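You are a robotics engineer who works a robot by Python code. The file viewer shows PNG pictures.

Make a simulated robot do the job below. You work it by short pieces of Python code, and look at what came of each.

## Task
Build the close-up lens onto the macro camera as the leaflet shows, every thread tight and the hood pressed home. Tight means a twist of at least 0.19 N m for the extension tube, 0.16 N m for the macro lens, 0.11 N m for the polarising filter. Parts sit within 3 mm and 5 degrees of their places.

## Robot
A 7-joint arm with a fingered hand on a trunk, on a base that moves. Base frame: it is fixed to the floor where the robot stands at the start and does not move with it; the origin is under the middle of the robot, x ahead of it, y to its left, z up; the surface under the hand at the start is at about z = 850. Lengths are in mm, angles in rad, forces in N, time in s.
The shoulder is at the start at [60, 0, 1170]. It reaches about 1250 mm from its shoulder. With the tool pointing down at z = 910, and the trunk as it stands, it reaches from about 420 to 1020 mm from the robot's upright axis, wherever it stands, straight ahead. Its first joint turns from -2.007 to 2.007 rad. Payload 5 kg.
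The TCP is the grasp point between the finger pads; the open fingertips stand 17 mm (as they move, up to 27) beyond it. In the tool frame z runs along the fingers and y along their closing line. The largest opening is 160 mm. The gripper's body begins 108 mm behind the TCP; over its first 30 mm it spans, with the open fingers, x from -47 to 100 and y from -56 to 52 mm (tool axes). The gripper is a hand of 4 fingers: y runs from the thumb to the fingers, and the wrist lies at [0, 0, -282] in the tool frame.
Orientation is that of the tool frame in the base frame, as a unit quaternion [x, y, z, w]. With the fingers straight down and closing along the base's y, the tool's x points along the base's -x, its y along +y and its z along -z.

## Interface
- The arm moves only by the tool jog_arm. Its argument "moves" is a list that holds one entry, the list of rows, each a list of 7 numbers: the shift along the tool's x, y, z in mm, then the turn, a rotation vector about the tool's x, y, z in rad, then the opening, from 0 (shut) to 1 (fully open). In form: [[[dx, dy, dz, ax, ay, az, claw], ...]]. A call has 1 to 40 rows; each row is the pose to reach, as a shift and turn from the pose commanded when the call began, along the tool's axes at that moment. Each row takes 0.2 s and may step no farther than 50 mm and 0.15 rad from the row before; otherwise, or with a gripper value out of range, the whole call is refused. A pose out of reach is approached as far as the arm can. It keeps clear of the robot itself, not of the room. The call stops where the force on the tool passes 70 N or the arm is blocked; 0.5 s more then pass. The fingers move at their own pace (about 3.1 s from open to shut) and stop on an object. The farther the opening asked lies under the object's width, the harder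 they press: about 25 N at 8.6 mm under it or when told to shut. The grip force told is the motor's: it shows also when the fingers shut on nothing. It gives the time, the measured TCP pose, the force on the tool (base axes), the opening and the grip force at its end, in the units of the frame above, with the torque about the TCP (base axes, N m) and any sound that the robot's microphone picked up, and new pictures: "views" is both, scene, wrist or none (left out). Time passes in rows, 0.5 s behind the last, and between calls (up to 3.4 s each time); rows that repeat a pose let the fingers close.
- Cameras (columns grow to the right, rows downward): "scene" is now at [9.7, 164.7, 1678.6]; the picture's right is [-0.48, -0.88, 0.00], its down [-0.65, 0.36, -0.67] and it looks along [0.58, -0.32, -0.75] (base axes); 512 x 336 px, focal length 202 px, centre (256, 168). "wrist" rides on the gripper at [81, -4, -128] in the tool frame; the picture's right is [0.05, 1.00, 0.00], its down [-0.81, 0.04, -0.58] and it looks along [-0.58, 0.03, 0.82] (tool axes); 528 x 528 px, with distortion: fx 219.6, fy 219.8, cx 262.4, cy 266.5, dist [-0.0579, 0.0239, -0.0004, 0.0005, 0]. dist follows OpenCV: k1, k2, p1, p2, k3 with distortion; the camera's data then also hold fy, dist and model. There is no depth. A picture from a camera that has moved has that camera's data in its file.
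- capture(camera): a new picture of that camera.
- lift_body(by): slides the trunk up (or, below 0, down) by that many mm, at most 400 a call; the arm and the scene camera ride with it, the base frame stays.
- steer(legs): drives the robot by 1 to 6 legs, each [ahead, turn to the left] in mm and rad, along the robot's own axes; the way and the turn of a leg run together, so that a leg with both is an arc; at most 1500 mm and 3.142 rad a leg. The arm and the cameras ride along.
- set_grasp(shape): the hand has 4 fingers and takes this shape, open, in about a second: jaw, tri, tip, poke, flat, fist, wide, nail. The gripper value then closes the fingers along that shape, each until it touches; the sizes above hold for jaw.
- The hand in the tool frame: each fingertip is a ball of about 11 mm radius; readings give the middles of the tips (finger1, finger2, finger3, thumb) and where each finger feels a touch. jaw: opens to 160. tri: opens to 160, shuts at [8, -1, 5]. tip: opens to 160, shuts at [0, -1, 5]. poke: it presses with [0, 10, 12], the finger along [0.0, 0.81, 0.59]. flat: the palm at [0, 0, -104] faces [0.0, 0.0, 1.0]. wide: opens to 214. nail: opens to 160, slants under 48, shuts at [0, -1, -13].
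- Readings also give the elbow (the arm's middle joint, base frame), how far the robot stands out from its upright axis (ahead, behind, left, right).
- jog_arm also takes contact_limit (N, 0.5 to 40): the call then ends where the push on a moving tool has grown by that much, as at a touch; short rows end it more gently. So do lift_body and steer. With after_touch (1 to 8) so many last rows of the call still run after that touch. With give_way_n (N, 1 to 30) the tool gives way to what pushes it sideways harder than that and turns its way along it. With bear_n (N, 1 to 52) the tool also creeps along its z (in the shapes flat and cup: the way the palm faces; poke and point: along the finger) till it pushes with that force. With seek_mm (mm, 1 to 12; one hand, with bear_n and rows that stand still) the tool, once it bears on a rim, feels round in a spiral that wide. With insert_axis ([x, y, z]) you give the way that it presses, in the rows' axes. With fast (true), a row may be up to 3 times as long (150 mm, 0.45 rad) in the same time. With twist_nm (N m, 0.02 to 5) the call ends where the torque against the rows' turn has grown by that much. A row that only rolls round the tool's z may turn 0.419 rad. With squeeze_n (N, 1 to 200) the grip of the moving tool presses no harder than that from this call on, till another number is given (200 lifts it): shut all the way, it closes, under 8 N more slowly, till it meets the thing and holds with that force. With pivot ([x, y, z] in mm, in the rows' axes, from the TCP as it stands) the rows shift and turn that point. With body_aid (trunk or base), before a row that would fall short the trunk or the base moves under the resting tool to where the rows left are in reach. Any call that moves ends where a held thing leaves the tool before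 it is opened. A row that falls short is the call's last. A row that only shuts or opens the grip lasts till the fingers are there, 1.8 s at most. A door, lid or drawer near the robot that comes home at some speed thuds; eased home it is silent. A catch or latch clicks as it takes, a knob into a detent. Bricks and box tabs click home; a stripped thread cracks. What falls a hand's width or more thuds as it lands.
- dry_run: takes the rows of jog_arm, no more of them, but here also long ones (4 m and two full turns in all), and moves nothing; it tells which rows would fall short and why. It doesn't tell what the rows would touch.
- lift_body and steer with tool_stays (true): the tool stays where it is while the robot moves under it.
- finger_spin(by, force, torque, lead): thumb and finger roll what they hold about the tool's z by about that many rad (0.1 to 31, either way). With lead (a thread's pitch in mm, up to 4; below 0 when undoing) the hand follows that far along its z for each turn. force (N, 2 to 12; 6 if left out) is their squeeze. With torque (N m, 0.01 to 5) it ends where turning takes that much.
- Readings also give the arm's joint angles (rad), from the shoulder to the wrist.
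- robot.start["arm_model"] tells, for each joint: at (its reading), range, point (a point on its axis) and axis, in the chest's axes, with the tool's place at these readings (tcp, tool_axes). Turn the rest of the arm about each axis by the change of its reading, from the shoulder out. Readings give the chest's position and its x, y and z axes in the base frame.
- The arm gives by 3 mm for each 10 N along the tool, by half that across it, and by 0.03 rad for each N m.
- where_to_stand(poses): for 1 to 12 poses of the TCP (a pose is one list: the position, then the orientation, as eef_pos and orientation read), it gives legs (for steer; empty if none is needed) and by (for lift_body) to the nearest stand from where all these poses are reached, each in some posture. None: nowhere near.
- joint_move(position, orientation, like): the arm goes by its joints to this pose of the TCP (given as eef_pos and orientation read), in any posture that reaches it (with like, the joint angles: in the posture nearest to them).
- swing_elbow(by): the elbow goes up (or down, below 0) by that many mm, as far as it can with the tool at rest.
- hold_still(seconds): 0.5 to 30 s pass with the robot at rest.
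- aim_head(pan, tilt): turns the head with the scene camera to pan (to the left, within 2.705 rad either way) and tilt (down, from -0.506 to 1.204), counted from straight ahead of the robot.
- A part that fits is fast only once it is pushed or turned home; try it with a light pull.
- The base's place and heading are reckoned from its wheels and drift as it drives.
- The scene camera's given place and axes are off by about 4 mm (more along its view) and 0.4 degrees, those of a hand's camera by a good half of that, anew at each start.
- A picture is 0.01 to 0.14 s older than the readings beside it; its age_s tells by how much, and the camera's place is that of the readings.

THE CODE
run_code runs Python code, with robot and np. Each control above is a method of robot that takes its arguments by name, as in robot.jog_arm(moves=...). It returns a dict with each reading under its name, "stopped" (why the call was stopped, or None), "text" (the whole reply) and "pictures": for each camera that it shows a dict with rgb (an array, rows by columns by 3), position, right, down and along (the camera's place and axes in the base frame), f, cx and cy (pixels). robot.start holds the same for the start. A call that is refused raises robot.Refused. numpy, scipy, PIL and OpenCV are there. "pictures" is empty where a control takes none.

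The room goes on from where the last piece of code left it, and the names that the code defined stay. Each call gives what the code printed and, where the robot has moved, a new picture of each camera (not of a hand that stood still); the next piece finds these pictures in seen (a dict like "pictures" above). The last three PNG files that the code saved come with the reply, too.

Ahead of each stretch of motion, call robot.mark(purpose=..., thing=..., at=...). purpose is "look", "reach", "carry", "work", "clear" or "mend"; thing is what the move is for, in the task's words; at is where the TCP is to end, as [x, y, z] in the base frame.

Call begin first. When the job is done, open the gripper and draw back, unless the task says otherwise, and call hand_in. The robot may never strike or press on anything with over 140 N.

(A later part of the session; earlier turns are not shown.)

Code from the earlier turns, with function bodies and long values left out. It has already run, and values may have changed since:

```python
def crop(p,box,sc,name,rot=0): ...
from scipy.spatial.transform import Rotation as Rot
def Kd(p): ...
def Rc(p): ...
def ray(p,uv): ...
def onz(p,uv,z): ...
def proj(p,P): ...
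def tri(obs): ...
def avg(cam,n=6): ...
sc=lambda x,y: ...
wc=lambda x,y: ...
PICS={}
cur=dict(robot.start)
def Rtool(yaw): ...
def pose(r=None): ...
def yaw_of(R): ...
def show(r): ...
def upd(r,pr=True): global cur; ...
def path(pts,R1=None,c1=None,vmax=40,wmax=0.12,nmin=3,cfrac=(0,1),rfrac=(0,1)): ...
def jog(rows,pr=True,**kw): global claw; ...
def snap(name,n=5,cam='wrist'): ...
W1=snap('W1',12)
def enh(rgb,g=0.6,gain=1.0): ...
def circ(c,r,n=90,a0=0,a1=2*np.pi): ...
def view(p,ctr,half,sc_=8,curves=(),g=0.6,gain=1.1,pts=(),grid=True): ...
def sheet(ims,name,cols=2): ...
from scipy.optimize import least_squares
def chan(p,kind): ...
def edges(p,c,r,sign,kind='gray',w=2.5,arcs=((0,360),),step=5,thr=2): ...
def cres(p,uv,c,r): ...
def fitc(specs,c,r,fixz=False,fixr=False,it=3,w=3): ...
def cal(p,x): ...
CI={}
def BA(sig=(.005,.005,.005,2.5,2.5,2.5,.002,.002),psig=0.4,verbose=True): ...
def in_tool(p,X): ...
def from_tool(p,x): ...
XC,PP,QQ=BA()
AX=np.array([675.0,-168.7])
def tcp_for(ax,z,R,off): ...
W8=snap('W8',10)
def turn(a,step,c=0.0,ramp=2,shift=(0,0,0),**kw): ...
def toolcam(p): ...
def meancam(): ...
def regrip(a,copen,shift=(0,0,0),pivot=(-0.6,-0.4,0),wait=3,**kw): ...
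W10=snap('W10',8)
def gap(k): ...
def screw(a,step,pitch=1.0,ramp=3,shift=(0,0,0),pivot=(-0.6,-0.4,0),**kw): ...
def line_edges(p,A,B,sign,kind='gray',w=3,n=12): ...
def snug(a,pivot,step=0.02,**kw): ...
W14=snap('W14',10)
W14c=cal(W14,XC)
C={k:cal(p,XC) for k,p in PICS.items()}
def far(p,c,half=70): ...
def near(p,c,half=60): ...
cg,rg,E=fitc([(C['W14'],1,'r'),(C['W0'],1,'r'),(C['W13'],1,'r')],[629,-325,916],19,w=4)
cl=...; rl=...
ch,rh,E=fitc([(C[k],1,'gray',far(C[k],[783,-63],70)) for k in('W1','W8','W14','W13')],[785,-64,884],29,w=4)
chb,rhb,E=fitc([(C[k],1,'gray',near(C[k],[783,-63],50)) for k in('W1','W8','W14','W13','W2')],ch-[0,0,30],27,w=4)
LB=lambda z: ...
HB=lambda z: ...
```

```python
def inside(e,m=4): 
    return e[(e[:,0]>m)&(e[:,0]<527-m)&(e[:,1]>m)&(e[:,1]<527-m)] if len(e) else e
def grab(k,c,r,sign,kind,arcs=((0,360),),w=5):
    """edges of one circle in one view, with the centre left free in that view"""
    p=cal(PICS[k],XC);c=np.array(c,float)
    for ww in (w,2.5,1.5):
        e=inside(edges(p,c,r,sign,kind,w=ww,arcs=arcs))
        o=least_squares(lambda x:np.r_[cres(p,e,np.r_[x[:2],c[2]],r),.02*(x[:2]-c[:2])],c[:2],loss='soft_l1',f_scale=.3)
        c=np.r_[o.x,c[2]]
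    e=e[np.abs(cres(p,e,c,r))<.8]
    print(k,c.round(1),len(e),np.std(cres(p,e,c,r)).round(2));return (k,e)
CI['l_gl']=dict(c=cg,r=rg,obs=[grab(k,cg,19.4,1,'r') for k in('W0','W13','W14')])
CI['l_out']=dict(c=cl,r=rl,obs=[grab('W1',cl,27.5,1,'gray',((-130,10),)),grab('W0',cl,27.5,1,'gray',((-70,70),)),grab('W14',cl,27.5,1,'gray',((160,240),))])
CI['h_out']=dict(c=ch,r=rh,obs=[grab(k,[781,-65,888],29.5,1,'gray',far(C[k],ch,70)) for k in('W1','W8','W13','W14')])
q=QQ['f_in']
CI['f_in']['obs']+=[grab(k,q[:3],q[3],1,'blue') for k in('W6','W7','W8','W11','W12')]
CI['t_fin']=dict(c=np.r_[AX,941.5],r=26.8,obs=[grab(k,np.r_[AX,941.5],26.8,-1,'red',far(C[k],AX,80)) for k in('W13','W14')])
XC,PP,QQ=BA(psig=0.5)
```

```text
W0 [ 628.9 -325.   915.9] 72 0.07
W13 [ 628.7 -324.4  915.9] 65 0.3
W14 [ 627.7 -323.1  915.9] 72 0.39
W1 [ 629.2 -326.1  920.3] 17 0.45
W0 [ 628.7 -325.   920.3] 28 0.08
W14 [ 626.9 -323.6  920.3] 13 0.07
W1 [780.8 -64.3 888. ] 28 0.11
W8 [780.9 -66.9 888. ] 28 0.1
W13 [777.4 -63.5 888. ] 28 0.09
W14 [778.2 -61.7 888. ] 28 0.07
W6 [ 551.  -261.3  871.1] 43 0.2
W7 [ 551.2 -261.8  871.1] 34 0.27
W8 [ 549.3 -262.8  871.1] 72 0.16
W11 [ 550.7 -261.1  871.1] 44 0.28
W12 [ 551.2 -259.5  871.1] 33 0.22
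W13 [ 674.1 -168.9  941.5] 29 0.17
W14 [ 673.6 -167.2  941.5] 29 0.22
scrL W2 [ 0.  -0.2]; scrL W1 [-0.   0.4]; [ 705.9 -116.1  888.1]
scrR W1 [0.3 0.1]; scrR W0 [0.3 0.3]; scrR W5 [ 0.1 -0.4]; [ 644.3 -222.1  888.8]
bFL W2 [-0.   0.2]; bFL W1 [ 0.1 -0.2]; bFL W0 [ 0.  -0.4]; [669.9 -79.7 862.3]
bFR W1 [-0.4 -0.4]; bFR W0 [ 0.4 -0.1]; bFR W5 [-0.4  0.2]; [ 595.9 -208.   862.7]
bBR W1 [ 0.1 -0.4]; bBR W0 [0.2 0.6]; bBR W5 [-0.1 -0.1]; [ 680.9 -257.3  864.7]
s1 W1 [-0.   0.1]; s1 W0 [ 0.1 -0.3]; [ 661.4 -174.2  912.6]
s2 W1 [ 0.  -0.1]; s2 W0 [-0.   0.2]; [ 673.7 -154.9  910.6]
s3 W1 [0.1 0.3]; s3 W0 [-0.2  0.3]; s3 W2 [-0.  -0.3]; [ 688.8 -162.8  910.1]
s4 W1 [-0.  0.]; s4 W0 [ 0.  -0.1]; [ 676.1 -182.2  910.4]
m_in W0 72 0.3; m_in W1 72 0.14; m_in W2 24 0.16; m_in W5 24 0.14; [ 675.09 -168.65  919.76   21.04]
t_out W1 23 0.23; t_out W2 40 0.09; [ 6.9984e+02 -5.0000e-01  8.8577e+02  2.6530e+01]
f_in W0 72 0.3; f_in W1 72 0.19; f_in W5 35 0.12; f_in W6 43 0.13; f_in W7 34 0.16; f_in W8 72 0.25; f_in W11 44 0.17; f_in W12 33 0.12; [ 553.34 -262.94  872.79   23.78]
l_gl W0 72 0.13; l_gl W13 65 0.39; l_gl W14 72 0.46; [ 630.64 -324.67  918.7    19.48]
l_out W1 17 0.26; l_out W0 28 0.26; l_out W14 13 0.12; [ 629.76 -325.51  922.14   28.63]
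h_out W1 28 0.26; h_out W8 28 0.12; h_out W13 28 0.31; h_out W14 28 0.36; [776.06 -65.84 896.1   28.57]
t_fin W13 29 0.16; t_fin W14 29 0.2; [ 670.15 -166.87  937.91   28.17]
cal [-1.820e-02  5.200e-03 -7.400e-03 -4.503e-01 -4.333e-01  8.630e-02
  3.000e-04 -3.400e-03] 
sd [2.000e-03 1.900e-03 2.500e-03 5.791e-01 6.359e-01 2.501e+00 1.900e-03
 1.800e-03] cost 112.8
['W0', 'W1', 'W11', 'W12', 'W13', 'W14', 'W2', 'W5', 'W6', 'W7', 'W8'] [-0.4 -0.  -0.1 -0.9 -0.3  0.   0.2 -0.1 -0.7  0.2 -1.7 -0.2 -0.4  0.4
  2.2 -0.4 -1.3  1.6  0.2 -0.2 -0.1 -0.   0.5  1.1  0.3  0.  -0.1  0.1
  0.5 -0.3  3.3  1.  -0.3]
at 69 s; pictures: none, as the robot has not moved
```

```python
XC=np.array([-4.9e-3,2.1e-3,3e-3,-3.1442,0,0,-3e-4,-1e-4])
def ypath(pts,dyaw,c1,vmax=35,wmax=0.3,cfrac=(0,1),rfrac=(0,1),nmin=3,yaw_end=None):
    """as path(), with a turn about the vertical of any size; ends exactly upright"""
    p0,R0=pose();y0=yaw_of(R0)
    base=path(pts,R0,c1,vmax=vmax,nmin=max(nmin,int(np.ceil(1.5*abs(dyaw)/wmax/(rfrac[1]-rfrac[0])))),cfrac=cfrac)
    n=len(base);sm=lambda t:(lambda x:x*x*(3-2*x))(np.clip(t,0,1))
    tilt=(R0.inv()*Rtool(y0)).as_rotvec()
    for i,r in enumerate(base):
        t=(i+1)/n;a=dyaw*sm((t-rfrac[0])/(rfrac[1]-rfrac[0]))
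        r[3:6]=[float(x) for x in (Rot.from_rotvec(tilt*sm(t))*Rot.from_rotvec([0,0,-a])).as_rotvec()]
    return base
p0,R0=pose();y0=yaw_of(R0)-2*np.pi;print(y0)
LENS=np.array([629.0,-325.0])
tgt=tcp_for(LENS,903,Rtool(0.3),np.array([-0.5,-1.2,0]))
claw=0.5
rows=[[0,0,0,0,0,0,0.5]]+ypath([p0+[0,0,62],[*tgt[:2],1000],tgt],0.3-y0,0.52,vmax=30,wmax=0.34,rfrac=(0,0.85))
claw=0
A=np.array(rows);print(len(rows));print(np.c_[p0+R0.apply(A[:,:3]),A[:,3:]].round(2))
print(robot.dry_run(moves=[rows])['text'])
```

```text
-3.7110954837678394
22
[[ 6.7460e+02 -1.7310e+02  9.3800e+02  0.0000e+00  0.0000e+00  0.0000e+00
   5.0000e-01]
 [ 6.7460e+02 -1.7310e+02  9.3982e+02  0.0000e+00  0.0000e+00 -4.0000e-02
   5.0000e-01]
 [ 6.7460e+02 -1.7310e+02  9.4502e+02  0.0000e+00  0.0000e+00 -1.4000e-01
   5.0000e-01]
 [ 6.7460e+02 -1.7310e+02  9.5327e+02  0.0000e+00  0.0000e+00 -3.0000e-01
   5.0000e-01]
 [ 6.7460e+02 -1.7311e+02  9.6419e+02  0.0000e+00  0.0000e+00 -5.1000e-01
   5.0000e-01]
 [ 6.7381e+02 -1.7568e+02  9.7712e+02 -0.0000e+00  0.0000e+00 -7.7000e-01
   5.0000e-01]
 [ 6.7093e+02 -1.8503e+02  9.8849e+02 -0.0000e+00  0.0000e+00 -1.0500e+00
   5.1000e-01]
 [ 6.6641e+02 -1.9971e+02  9.9494e+02 -0.0000e+00  0.0000e+00 -1.3700e+00
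   5.1000e-01]
 [ 6.6120e+02 -2.1666e+02  9.9822e+02 -0.0000e+00  0.0000e+00 -1.6900e+00
   5.1000e-01]
 [ 6.5564e+02 -2.3471e+02  9.9974e+02 -0.0000e+00  0.0000e+00 -2.0300e+00
   5.1000e-01]
 [ 6.4991e+02 -2.5333e+02  1.0000e+03 -0.0000e+00  0.0000e+00 -2.3700e+00
   5.1000e-01]
 [ 6.4414e+02 -2.7208e+02  9.9871e+02 -0.0000e+00  0.0000e+00 -2.6900e+00
   5.1000e-01]
 [ 6.3854e+02 -2.9030e+02  9.9481e+02 -1.0000e-02  0.0000e+00 -3.0000e+00
   5.1000e-01]
 [ 6.3350e+02 -3.0666e+02  9.8689e+02  1.0000e-02 -0.0000e+00  3.0000e+00
   5.1000e-01]
 [ 6.3008e+02 -3.1780e+02  9.7351e+02  1.0000e-02 -0.0000e+00  2.7500e+00
   5.1000e-01]
 [ 6.2867e+02 -3.2237e+02  9.5753e+02  1.0000e-02  0.0000e+00  2.5500e+00
   5.1000e-01]
 [ 6.2817e+02 -3.2400e+02  9.4243e+02  1.0000e-02  0.0000e+00  2.3900e+00
   5.2000e-01]
 [ 6.2817e+02 -3.2400e+02  9.2919e+02  1.0000e-02  0.0000e+00  2.3000e+00
   5.2000e-01]
 [ 6.2817e+02 -3.2400e+02  9.1827e+02  1.0000e-02  0.0000e+00  2.2700e+00
   5.2000e-01]
 [ 6.2817e+02 -3.2400e+02  9.1002e+02  1.0000e-02  0.0000e+00  2.2700e+00
   5.2000e-01]
 [ 6.2817e+02 -3.2400e+02  9.0482e+02  1.0000e-02  0.0000e+00  2.2700e+00
   5.2000e-01]
 [ 6.2817e+02 -3.2400e+02  9.0300e+02  1.0000e-02  0.0000e+00  2.2700e+00
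   5.2000e-01]]
would fall short: row 14, 15, 16, 17 (row 14: joint 7 at its end (1 is at the shoulder); short by 3.0 mm and 0.663 rad; another posture of the arm reaches the last pose; with body_aid the robot looks for a place from which the rows are in reach)
fingertips at the last pose, as now bent (base frame): [[595.0, -321.0, 896.0], [618.0, -290.0, 897.0], [651.0, -296.0, 896.0], [638.0, -359.0, 899.0]]
at 69 s; pictures: scene, wrist
```

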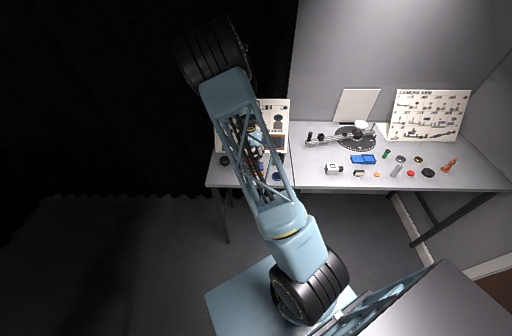

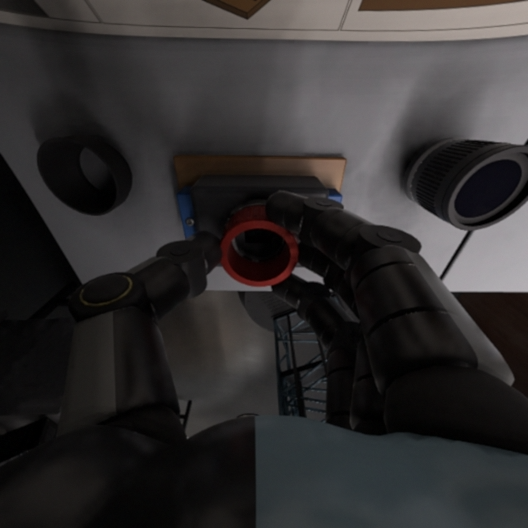

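```python
def unwrap(rows):
    prev=np.zeros(3)
    for r in rows:
        v=np.array(r[3:6]);n=np.linalg.norm(v)
        if n>1e-6:
            v=min([v*(1+k*2*np.pi/n) for k in(-1,0,1)],key=lambda w:np.linalg.norm(w-prev))
        r[3:6]=[float(x) for x in v];prev=v
    return rows
rows=unwrap(rows)
d=robot.dry_run(moves=[rows])['text'];print(d)
if d.startswith('every row'):
    robot.mark(purpose='clear',thing='extension tube',at=[674.6,-173.1,965])
    robot.mark(purpose='reach',thing='macro lens',at=[float(x) for x in tgt])
    jog(rows,fast=True)
    W15=snap('W15',10);W15c=cal(W15,XC)
    sheet([view(W15c,(262,245),75,6,[circ(cl,27.6)],g=0.7)],'a.png',1)
```

```text
every row is in reach
fingertips at the last pose, as now bent (base frame): [[595.0, -321.0, 896.0], [618.0, -290.0, 897.0], [651.0, -296.0, 896.0], [638.0, -359.0, 899.0]]
t: 74.4
eef_pos: [627.6, -323.3, 903.2]
orientation: [-0.143, 0.99, -0.001, 0.0]
ft_force: [-0.6, -0.3, -0.8]
moment: [0.0, -0.02, -0.02]
width: 82.4
gripper_force: 0.1
shape: jaw
fingertips: [[29.9, 52.0, 5.4], [0.4, 51.2, 5.5], [-30.2, 51.8, 6.0], [0.5, -53.2, 4.1]]
joint angles: [0.749, 0.698, 0.305, 1.836, -0.326, 0.654, -2.108]
elbow: [327.2, -229.2, 1523.5]
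joints allow a turn about the tool's z of: [6.283, -1.571]
trunk travel left (down, up): [-524.0, 466.0]
robot x, y, heading: [-0.8, 3.2, 0.0]
stands out: [691.0, 310.0, 350.0, 417.0]
chest position: [-0.6, -0.4, 1169.4]
chest axes: [[1.0, 0.0, -0.0001], [0.0, 1.0, 0.0002], [0.0001, -0.0002, 1.0]]
head pan, tilt: [-0.504, 0.841]
at 74 s; pictures: scene, wrist, a.png
```

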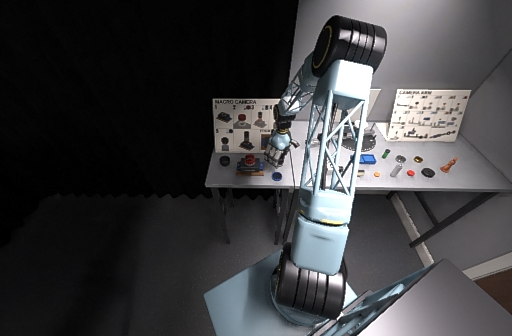

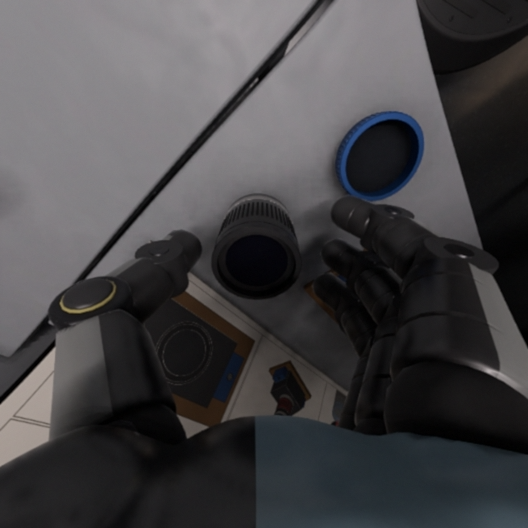

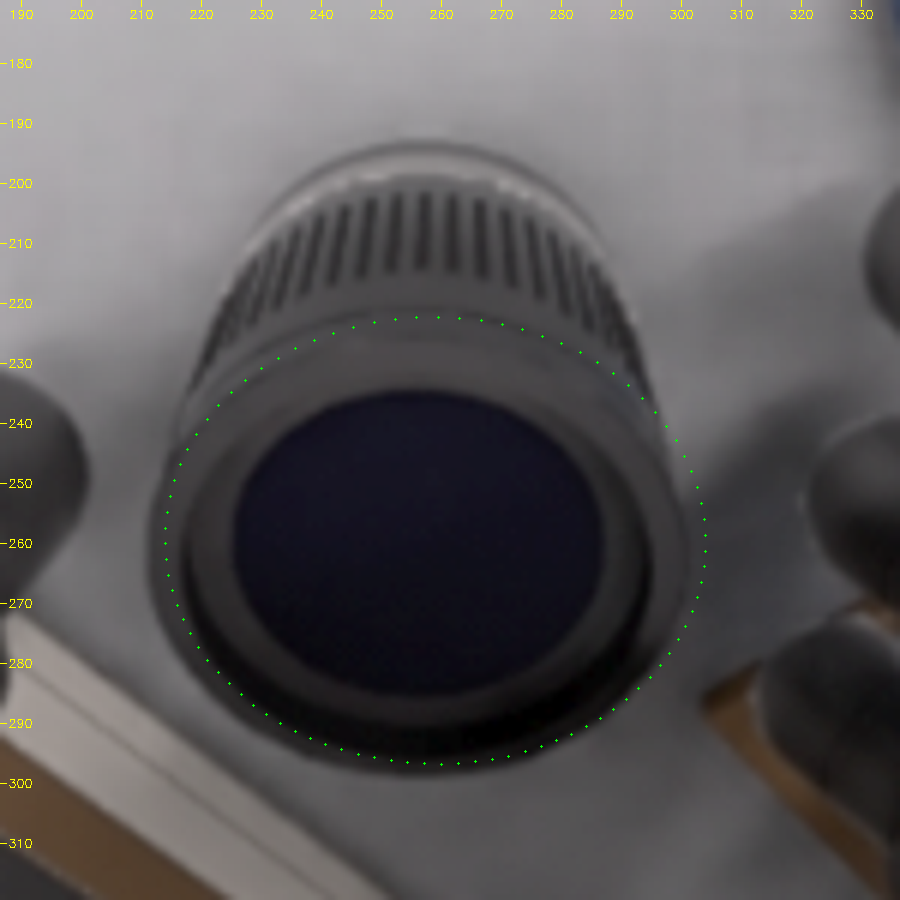

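```python
q=toolcam(W15)
zt=921-903.2
for z in (zt-2,zt,zt+2):
    c,r,E=fitc([(q,1,'gray',((-80,80),))],[2,-4,z],27.3,fixz=True,w=4)
for z in (zt-5,):
    c2,r2,E2=fitc([(q,1,'r')],[2,-4,z],19.4,fixz=True,w=4)
c,r,E=fitc([(q,1,'gray',((-80,80),))],[2,-4,zt],27.3,fixz=True,w=4)
for h in (56,58,60,62):
    cb,rb,Eb=fitc([(q,1,'gray',((125,235),))],c-[0,0,h],27,fixz=True,w=2)
cc,rr,_=fitc([(W15c,1,'r'),(C['W0'],1,'r'),(C['W13'],1,'r')],cg,19.4,w=4)
```

```text
c [ 2.67 -3.24 15.8 ] r 28.38 rms 0.1 [32]
c [ 1.25 -3.25 17.8 ] r 27.87 rms 0.1 [32]
c [-0.19 -3.25 19.8 ] r 27.37 rms 0.1 [32]
c [ 1.38 -3.21 12.8 ] r 19.83 rms 0.09 [72]
c [ 1.25 -3.25 17.8 ] r 27.87 rms 0.1 [32]
c [  1.65  -3.13 -38.2 ] r 28.84 rms 0.07 [22]
c [  2.53  -3.14 -40.2 ] r 29.13 rms 0.07 [22]
c [  3.63  -3.13 -42.2 ] r 29.59 rms 0.07 [22]
c [  4.52  -3.12 -44.2 ] r 29.88 rms 0.07 [22]
c [ 628.72 -324.53  915.8 ] r 19.39 rms 0.47 [24, 72, 72]
at 74 s; pictures: none, as the robot has not moved
```

```python
rows=[[0.4,-1.6,0,0,0,0,0.46],[0.7,-3.2,0,0,0,0,0.41]]+[[0.7,-3.2,0,0,0,0,0]]*6
jog(rows,squeeze_n=12)
W16=snap('W16',10);q=toolcam(W16)
c,r,E=fitc([(q,1,'gray',((-60,60),))],[2,0,zt+1],27.6,fixz=True,fixr=True,w=4)
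c2,r2,E2=fitc([(q,1,'r')],[2,0,zt-3],19.4,fixr=True,w=4)
cb,rb,Eb=fitc([(q,1,'gray',((150,235),))],c-[0,0,56],28.8,fixz=True,fixr=True,w=3)
sheet([view(q,(262,245),75,6,[circ(c,r),circ(c2,r2),circ(cb,rb)],g=0.7)],'a.png',1)
```

```text
t: 77.4
eef_pos: [628.0, -324.5, 901.9]
orientation: [-0.143, 0.99, -0.001, 0.0]
ft_force: [0.5, 1.3, 0.2]
mean force: [0.02, 0.3, 0.4]
moment: [0.05, -0.02, 0.01]
width: 42.3
gripper_force: 12.2
shape: jaw
fingertips: [[30.3, 17.7, 6.3], [0.4, 35.8, 6.3], [-30.1, 21.1, 5.5], [0.0, -39.7, 3.3]]
touch: [[23.0, 13.4, 6.3], [0.0, 24.9, 6.6], [-24.5, 15.3, 5.9], [0.9, -28.5, 3.7]]
joint angles: [0.752, 0.7, 0.305, 1.834, -0.326, 0.654, -2.11]
elbow: [327.3, -228.7, 1524.2]
joints allow a turn about the tool's z of: [6.283, -1.396]
trunk travel left (down, up): [-524.0, 466.0]
robot x, y, heading: [-0.8, 3.2, 0.0]
stands out: [691.0, 310.0, 350.0, 414.0]
chest position: [-0.5, -0.3, 1169.3]
chest axes: [[1.0, 0.0, -0.0002], [0.0, 1.0, 0.0001], [0.0002, -0.0001, 1.0]]
head pan, tilt: [-0.504, 0.841]
c [ 1.94 -1.41 18.8 ] r 27.6 rms 0.14 [20]
c [ 0.53 -1.44 15.87] r 19.4 rms 0.1 [57]
c [  2.34  -1.17 -37.2 ] r 28.8 rms 0.05 [17]
at 77 s; pictures: scene, wrist, a.png
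```

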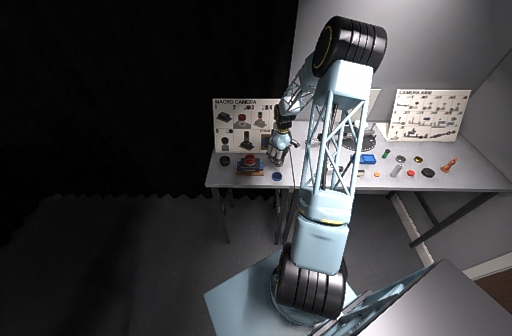

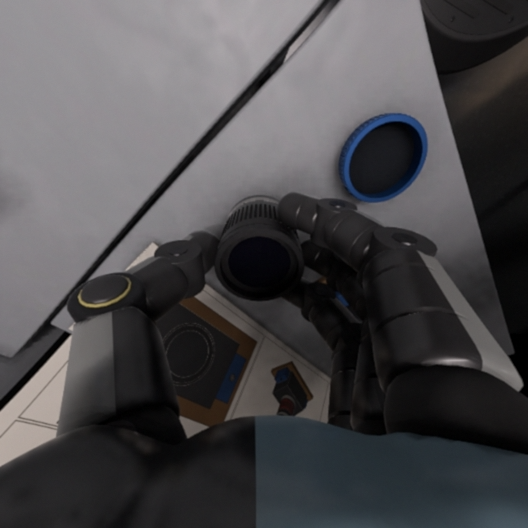

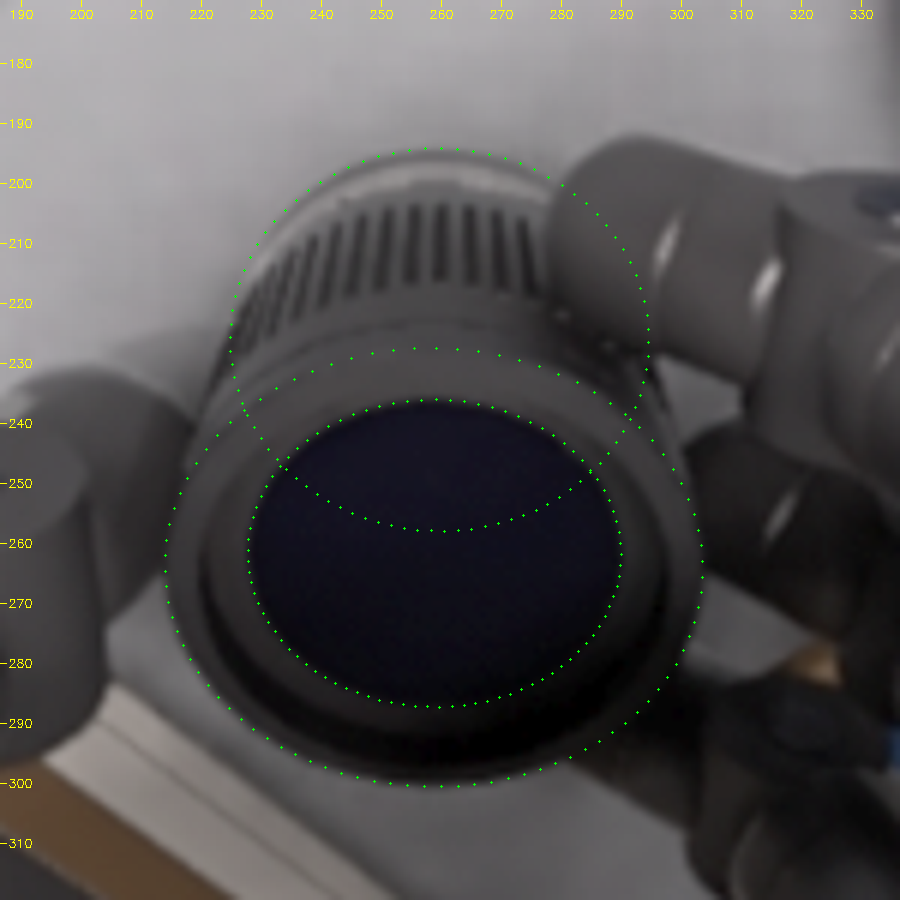

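```python
p0,R0=pose();AX=np.array([674.8,-168.6]);off=np.array([-1.0,-2.4,0])
tgt=tcp_for(AX,1000,Rtool(1.35),off)
rows=ypath([p0+[0,0,118],[*tgt[:2],1024],tgt],1.35-yaw_of(R0),0.0,vmax=30,wmax=0.13,rfrac=(0.1,0.95))
A=np.array(rows);np.set_printoptions(suppress=True);print((p0+R0.apply(A[:,:3])).round(0).tolist())
d=robot.dry_run(moves=[rows])['text'];print(d)
if d.startswith('every row'):
    robot.mark(purpose='carry',thing='macro lens',at=[float(x) for x in tgt])
    jog(rows)
    W17=snap('W17',10);q=toolcam(W17)
    c,r,E=fitc([(q,1,'gray',((-60,60),))],[2,-1,zt+1],27.6,fixz=True,fixr=True,w=4)
    c2,r2,E2=fitc([(q,1,'r')],[2,-1,zt-3],19.4,fixr=True,w=4)
    sheet([view(q,(262,245),75,6,[circ(c,r),circ(c2,r2),circ(cb,rb)],g=0.7),view(q,(260,205),45,10,g=0.7)],'a.png',2)
```

```text
[[628.0, -324.0, 905.0], [628.0, -324.0, 915.0], [628.0, -324.0, 930.0], [628.0, -324.0, 949.0], [629.0, -323.0, 971.0], [631.0, -315.0, 995.0], [636.0, -296.0, 1012.0], [643.0, -271.0, 1020.0], [650.0, -246.0, 1022.0], [657.0, -222.0, 1022.0], [663.0, -201.0, 1022.0], [668.0, -182.0, 1020.0], [672.0, -170.0, 1013.0], [672.0, -169.0, 1003.0], [672.0, -169.0, 1000.0]]
every row is in reach
fingertips at the last pose, as now bent (base frame): [[647.0, -195.0, 995.0], [637.0, -162.0, 995.0], [657.0, -136.0, 995.0], [710.0, -179.0, 998.0]]
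t: 80.8
eef_pos: [672.2, -169.2, 1000.7]
orientation: [-0.625, 0.78, -0.002, 0.001]
ft_force: [-0.3, -0.4, -3.4]
moment: [0.0, 0.02, -0.01]
width: 39.8
gripper_force: 12.5
shape: jaw
fingertips: [[29.8, 16.3, 6.3], [0.4, 35.8, 6.3], [-29.7, 21.1, 6.5], [0.2, -38.8, 3.9]]
touch: [[21.9, 13.7, 6.3], [0.2, 26.1, 6.4], [-23.9, 14.8, 6.9], [0.0, -29.2, 4.0]]
joint angles: [0.747, 0.593, 0.625, 1.861, -0.457, 0.833, -2.81]
elbow: [303.8, -191.1, 1561.5]
joints allow a turn about the tool's z of: [6.283, -0.698]
trunk travel left (down, up): [-524.0, 466.0]
robot x, y, heading: [-0.8, 3.2, 0.0]
stands out: [761.0, 310.0, 350.0, 350.0]
chest position: [-0.4, -0.3, 1169.3]
chest axes: [[1.0, 0.0, -0.0003], [0.0, 1.0, 0.0001], [0.0003, -0.0001, 1.0]]
head pan, tilt: [-0.504, 0.841]
c [ 1.42 -0.99 18.8 ] r 27.6 rms 0.1 [19]
c [ 0.1  -0.73 16.95] r 19.4 rms 0.12 [30]
at 81 s; pictures: scene, wrist, a.png
```

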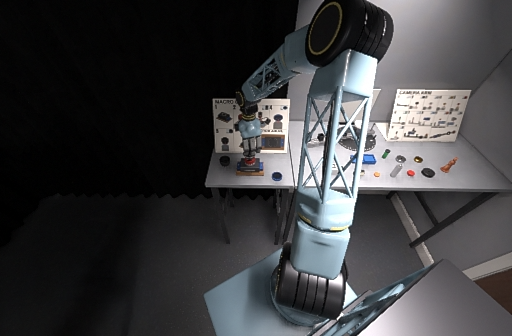

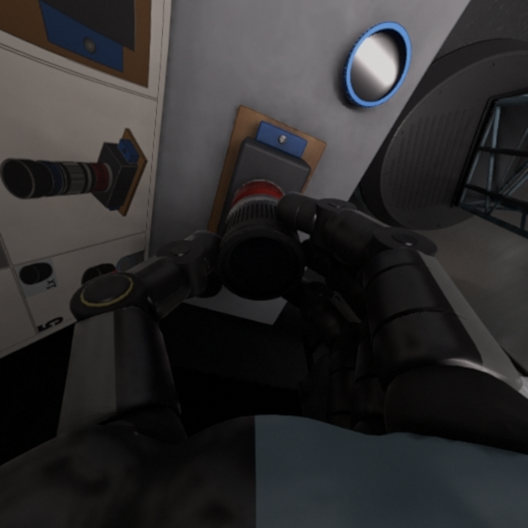

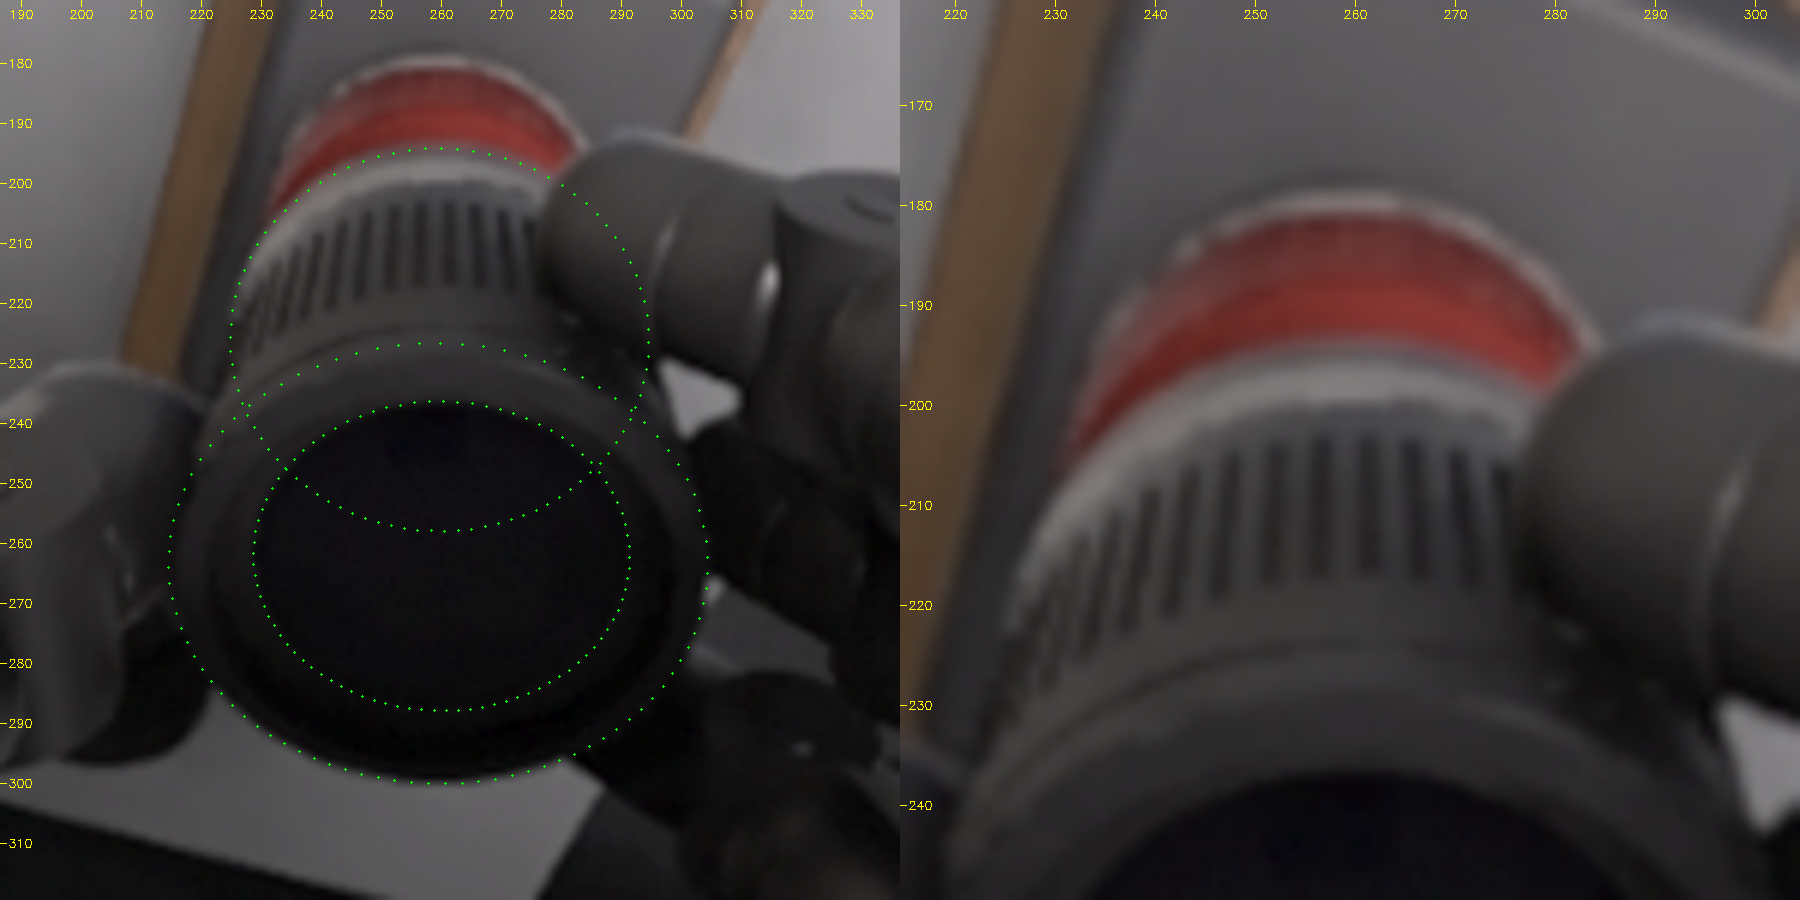

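```python
cb2,_,_=fitc([(q,1,'red',((150,235),))],cb,28.8,fixz=True,fixr=True,w=2)
zz=917.6-1000.7
tb,_,_=fitc([(q,-1,'red',((120,235),))],[2,-1,zz],26.78,fixz=True,fixr=True,w=3)
tt,_,_=fitc([(q,-1,'r',((140,225),))],[2,-1,zz+24],26.0,fixz=True,fixr=True,w=2)
print(from_tool(W17,Rtool(0).inv().apply(tb)))
```

```text
c [  1.72  -1.07 -37.2 ] r 28.8 rms 0.23 [17]
c [  1.87  -1.96 -83.1 ] r 26.78 rms 0.31 [22]
c [  1.05  -0.95 -59.1 ] r 26.0 rms 0.25 [14]
[ 674.86325511 -167.95646723  917.60766392]
at 81 s; pictures: none, as the robot has not moved
```

```python
rows=[[0,-0.4*min(1,i/2),z,0,0,0,0] for i,z in enumerate([2,4.5,7,9,10.5,12,13.5,15,16.5],1)]
jog(rows,contact_limit=3)
W18=snap('W18',10);q=toolcam(W18)
sheet([view(q,(260,205),45,10,g=0.7)],'a.png',1)
```

```text
t: 82.9
eef_pos: [672.1, -170.8, 990.1]
orientation: [-0.624, 0.781, -0.001, 0.0]
ft_force: [2.0, -0.9, -3.8]
moment: [-0.01, 0.06, 0.03]
width: 40.3
gripper_force: 12.2
shape: jaw
fingertips: [[29.8, 16.3, 6.3], [0.0, 33.6, 5.9], [-30.0, 19.8, 5.9], [0.0, -40.0, 4.1]]
touch: [[22.8, 13.1, 5.5], [0.0, 24.7, 6.3], [-24.5, 14.1, 5.8], [0.0, -29.4, 4.0]]
joint angles: [0.74, 0.607, 0.614, 1.864, -0.469, 0.815, -2.801]
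elbow: [307.6, -193.2, 1557.0]
joints allow a turn about the tool's z of: [6.283, -0.698]
trunk travel left (down, up): [-524.0, 466.0]
robot x, y, heading: [-0.8, 3.2, 0.0]
stands out: [761.0, 310.0, 350.0, 350.0]
chest position: [-0.2, -0.4, 1169.2]
chest axes: [[1.0, 0.0, -0.0004], [0.0, 1.0, 0.0001], [0.0004, -0.0001, 1.0]]
head pan, tilt: [-0.504, 0.841]
stopped in row 8: the force on the tool changed by as much as was asked; the commanded pose now lies on the row's line, as far along as the tool got
at 83 s; pictures: scene, wrist, a.png
```

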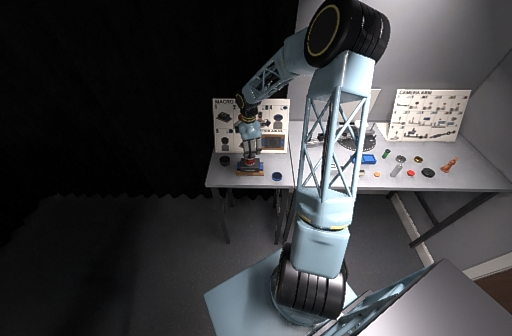

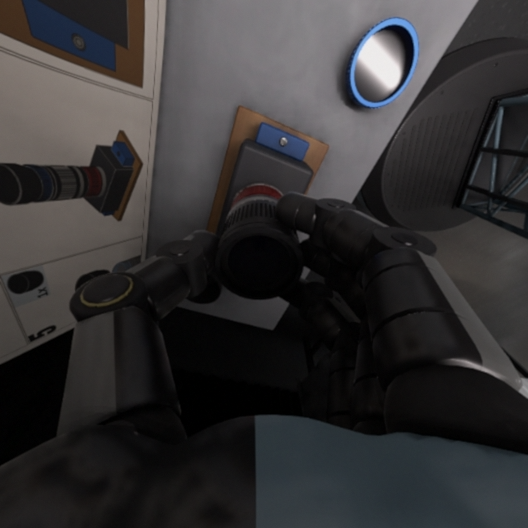

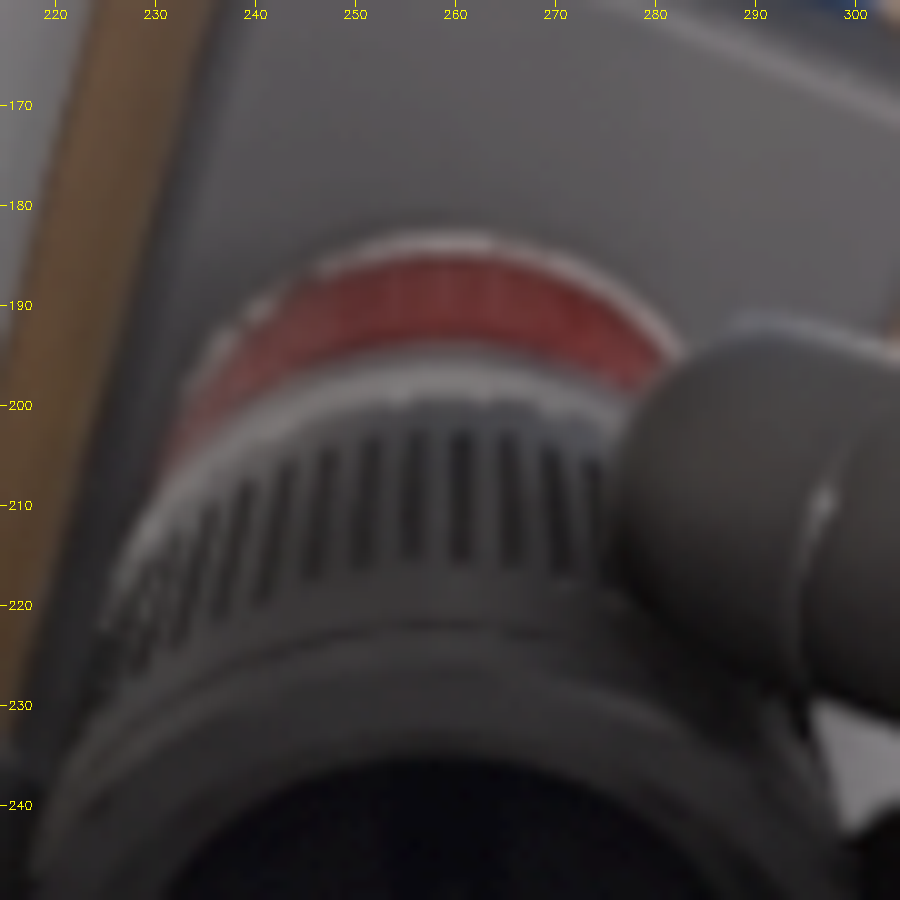

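```python
robot.mark(purpose='work',thing='macro lens',at=[672.1,-170,987])
turn(6.1,0.22,ramp=3,shift=(0.3,0,0),bear_n=3,twist_nm=0.12,pivot=[-1.3,-2.5,0])
W19=snap('W19',10);q=toolcam(W19)
sheet([view(toolcam(W18),(260,205),45,10,g=0.7),view(q,(260,205),45,10,g=0.7)],'a.png',2)
```

```text
t: 89.5
eef_pos: [672.6, -169.3, 988.5]
orientation: [-0.693, 0.721, -0.002, -0.002]
ft_force: [2.5, -1.1, 2.2]
moment: [-0.02, -0.01, 0.04]
width: 39.9
gripper_force: 12.4
shape: jaw
fingertips: [[29.8, 16.3, 6.3], [0.0, 33.6, 5.9], [-30.0, 19.8, 5.9], [0.1, -39.3, 4.2]]
touch: [[21.9, 12.9, 5.9], [-0.1, 26.0, 6.0], [-24.6, 14.2, 6.9], [-0.5, -29.1, 3.9]]
joint angles: [-0.354, 0.695, -0.843, 1.864, 0.66, 0.885, 2.368]
elbow: [391.5, 88.1, 1531.7]
joints allow a turn about the tool's z of: [1.047, -6.283]
trunk travel left (down, up): [-524.0, 466.0]
robot x, y, heading: [-0.8, 3.2, 0.0]
stands out: [761.0, 310.0, 350.0, 350.0]
chest position: [-0.4, -0.2, 1169.3]
chest axes: [[1.0, -0.0001, -0.0003], [0.0001, 1.0, 0.0], [0.0003, 0.0, 1.0]]
head pan, tilt: [-0.504, 0.841]
turned -0.183 dz -1.6 yaw 1.531
at 89 s; pictures: scene, wrist, a.png
```

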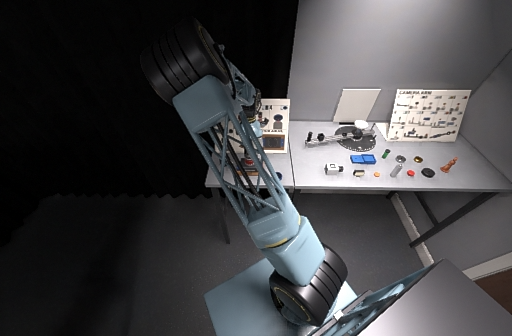

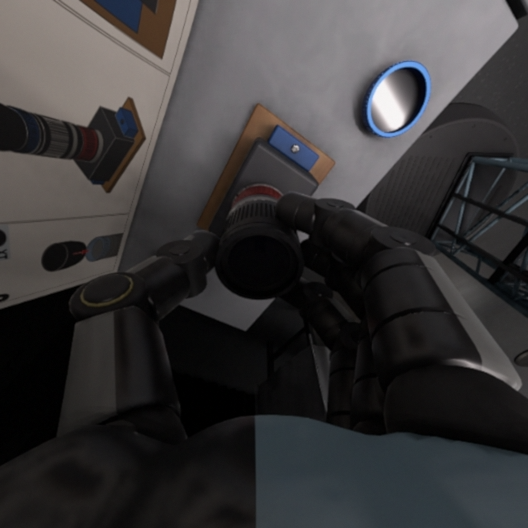

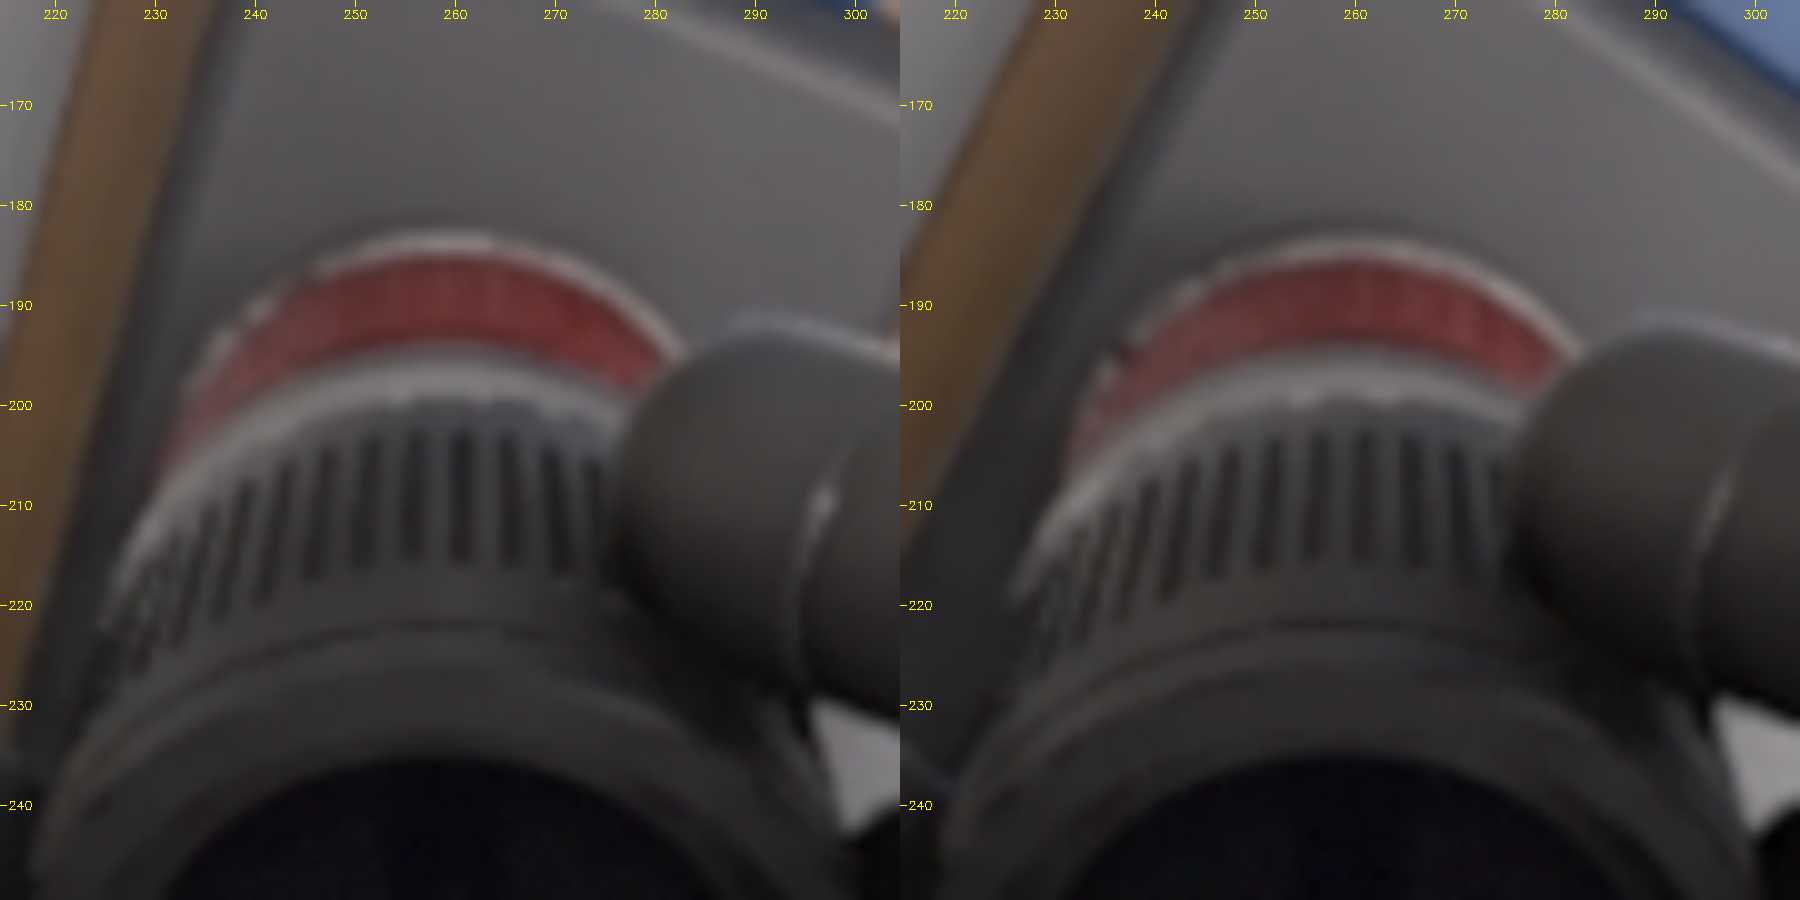

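```python
def circum(t=None):
    t=np.array(t or cur['fingertips'])[:,:2];a,b,c_=t[0],t[2],t[3]
    return np.linalg.solve(2*np.array([a-b,a-c_]),[a@a-b@b,a@a-c_@c_])
def brief(r):
    print('t',r['t'],'pos',r['eef_pos'],'F',r['ft_force'],'M',r['moment'],'grip',r['gripper_force'],'ctr',circum(r['fingertips']).round(1),'j7',r['joint angles'][-1],'|',r['stopped'],[l for l in r['text'].split('\n') if any(w in l for w in('sound','hear','allow','click','crack'))])
def stroke(a,step,pitch=1.0,slow_from=None,slow=0.12,shift=(0,0,0),pivot=None,**kw):
    angs=[];x=0;i=0
    while x<a-1e-6:
        i+=1;s_=step*min(1,i/3)
        if slow_from is not None: s_=min(s_,max(slow,slow+(slow_from-x)*0.4))
        s_=min(s_,max(0.08,0.6*(a-x)))
        x=min(a,x+s_);angs.append(x)
    p0,R0=pose();y0=yaw_of(R0);sh=R0.inv().apply(np.array(shift,float))
    r=jog([[*(sh*min(1,(i+1)/3)+[0,0,pitch*q/2/np.pi]),0,0,q,0] for i,q in enumerate(angs)],pr=False,pivot=[float(v) for v in pivot],**kw)
    dy=(y0-yaw_of(pose()[1]))%(2*np.pi)
    if not r['stopped'] and abs(dy-a)>3: dy+=2*np.pi*np.sign(a-dy)
    brief(r);print('rows',len(angs),'turned (mod 2pi if stopped)',round(dy,3),'yaw',round(yaw_of(pose()[1]),3))
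    return r
brief(regrip(6.25,0.40,shift=(0.3,0,0.5),pivot=(-1.3,-2.5,0),wait=5,squeeze_n=10,pr=False))
pv=np.r_[circum()*0.8,0];print(pv)
stroke(6.55,0.3,slow_from=6.0,pivot=pv,twist_nm=0.12)
W20=snap('W20',10);q=toolcam(W20)
sheet([view(toolcam(W19),(260,205),45,10,g=0.7),view(q,(260,205),45,10,g=0.7)],'a.png',2)
```

```text
t 97.6 pos [671.1, -169.7, 988.8] F [-1.4, -0.2, 0.1] M [0.0, 0.02, -0.02] grip 9.9 ctr [-2.4 -5. ] j7 -2.897 | None ["joints allow a turn about the tool's z of: [6.283, -0.524]"]
[-1.95304418 -3.98566825  0.        ]
t 103.3 pos [670.7, -169.7, 987.9] F [-1.5, -5.3, 0.1] M [-0.02, 0.08, 0.01] grip 10.3 ctr [-1.4 -3.5] j7 2.639 | None ["joints allow a turn about the tool's z of: [0.698, -6.283]"]
rows 27 turned (mod 2pi if stopped) 6.548 yaw 1.234
at 103 s; pictures: scene, wrist, a.png
```

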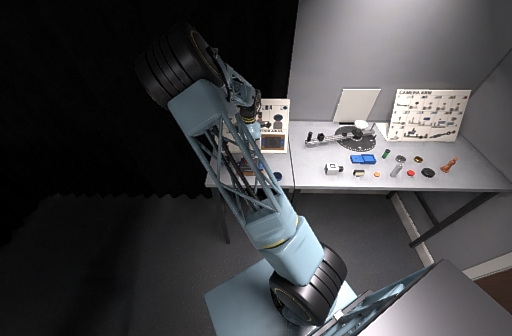

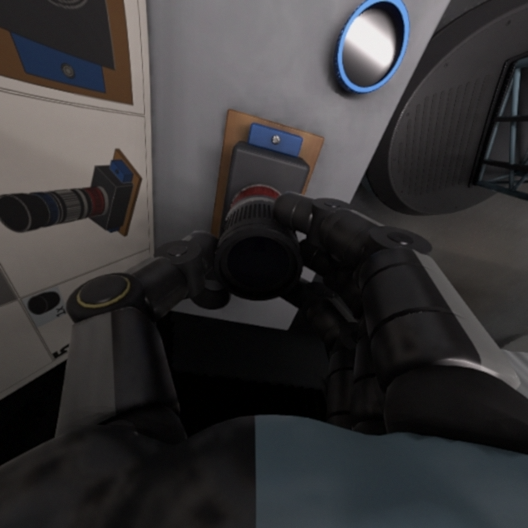

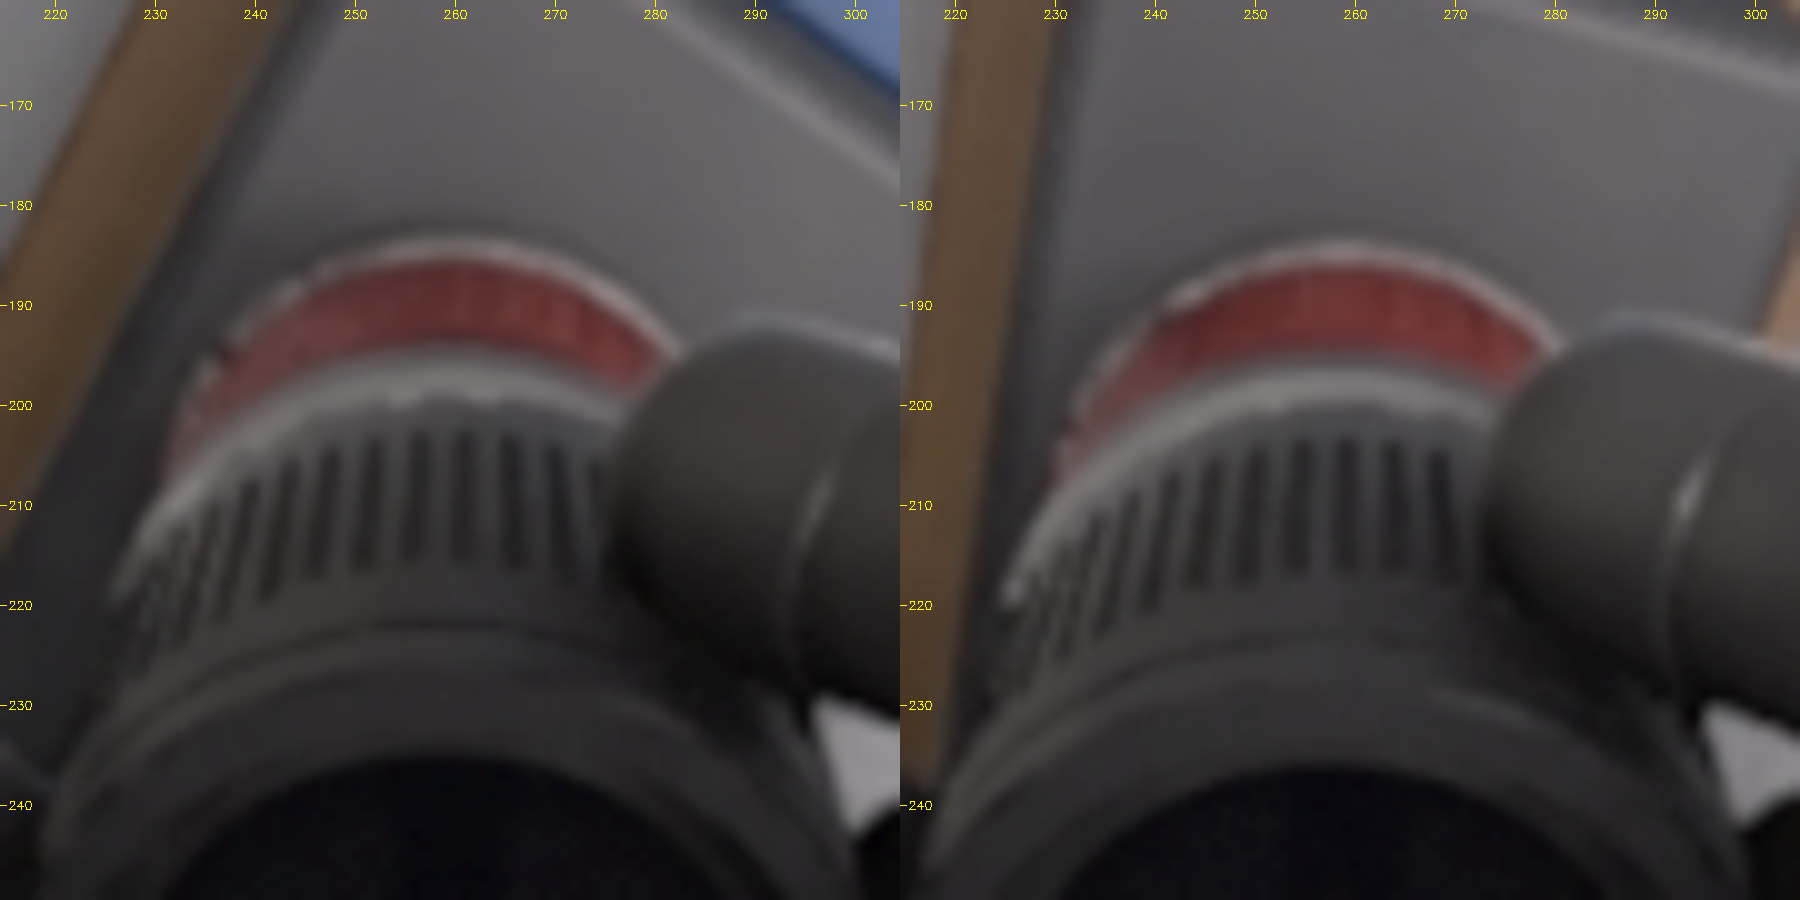

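```python
brief(regrip(6.5,0.40,shift=(2.3,0,0.3),pivot=(-1.0,-2.5,0),wait=5,squeeze_n=10,pr=False))
pv=np.r_[circum()*0.7,0];print(pv)
stroke(6.9,0.3,slow_from=5.6,slow=0.08,pivot=pv,twist_nm=0.12)
W21=snap('W21',10);q=toolcam(W21)
sheet([view(q,(260,205),45,10,g=0.7)],'a.png',1)
```

```text
t 112.0 pos [674.8, -169.9, 987.5] F [-1.1, 0.0, -0.7] M [-0.03, 0.02, 0.01] grip 10.0 ctr [-1.3 -2.2] j7 -2.834 | None ["joints allow a turn about the tool's z of: [6.283, -0.524]"]
[-0.89597555 -1.56019295  0.        ]
t 117.7 pos [674.7, -168.8, 985.5] F [-0.8, -1.1, 0.5] M [-0.01, 0.01, -0.15] grip 10.5 ctr [-0.7 -1.2] j7 2.171 | stopped in row 26: the torque grew by the amount asked; the commanded pose is now the measured one ["joints allow a turn about the tool's z of: [1.222, -6.283]"]
rows 37 turned (mod 2pi if stopped) 5.949 yaw 1.781
at 118 s; pictures: scene, wrist, a.png
```

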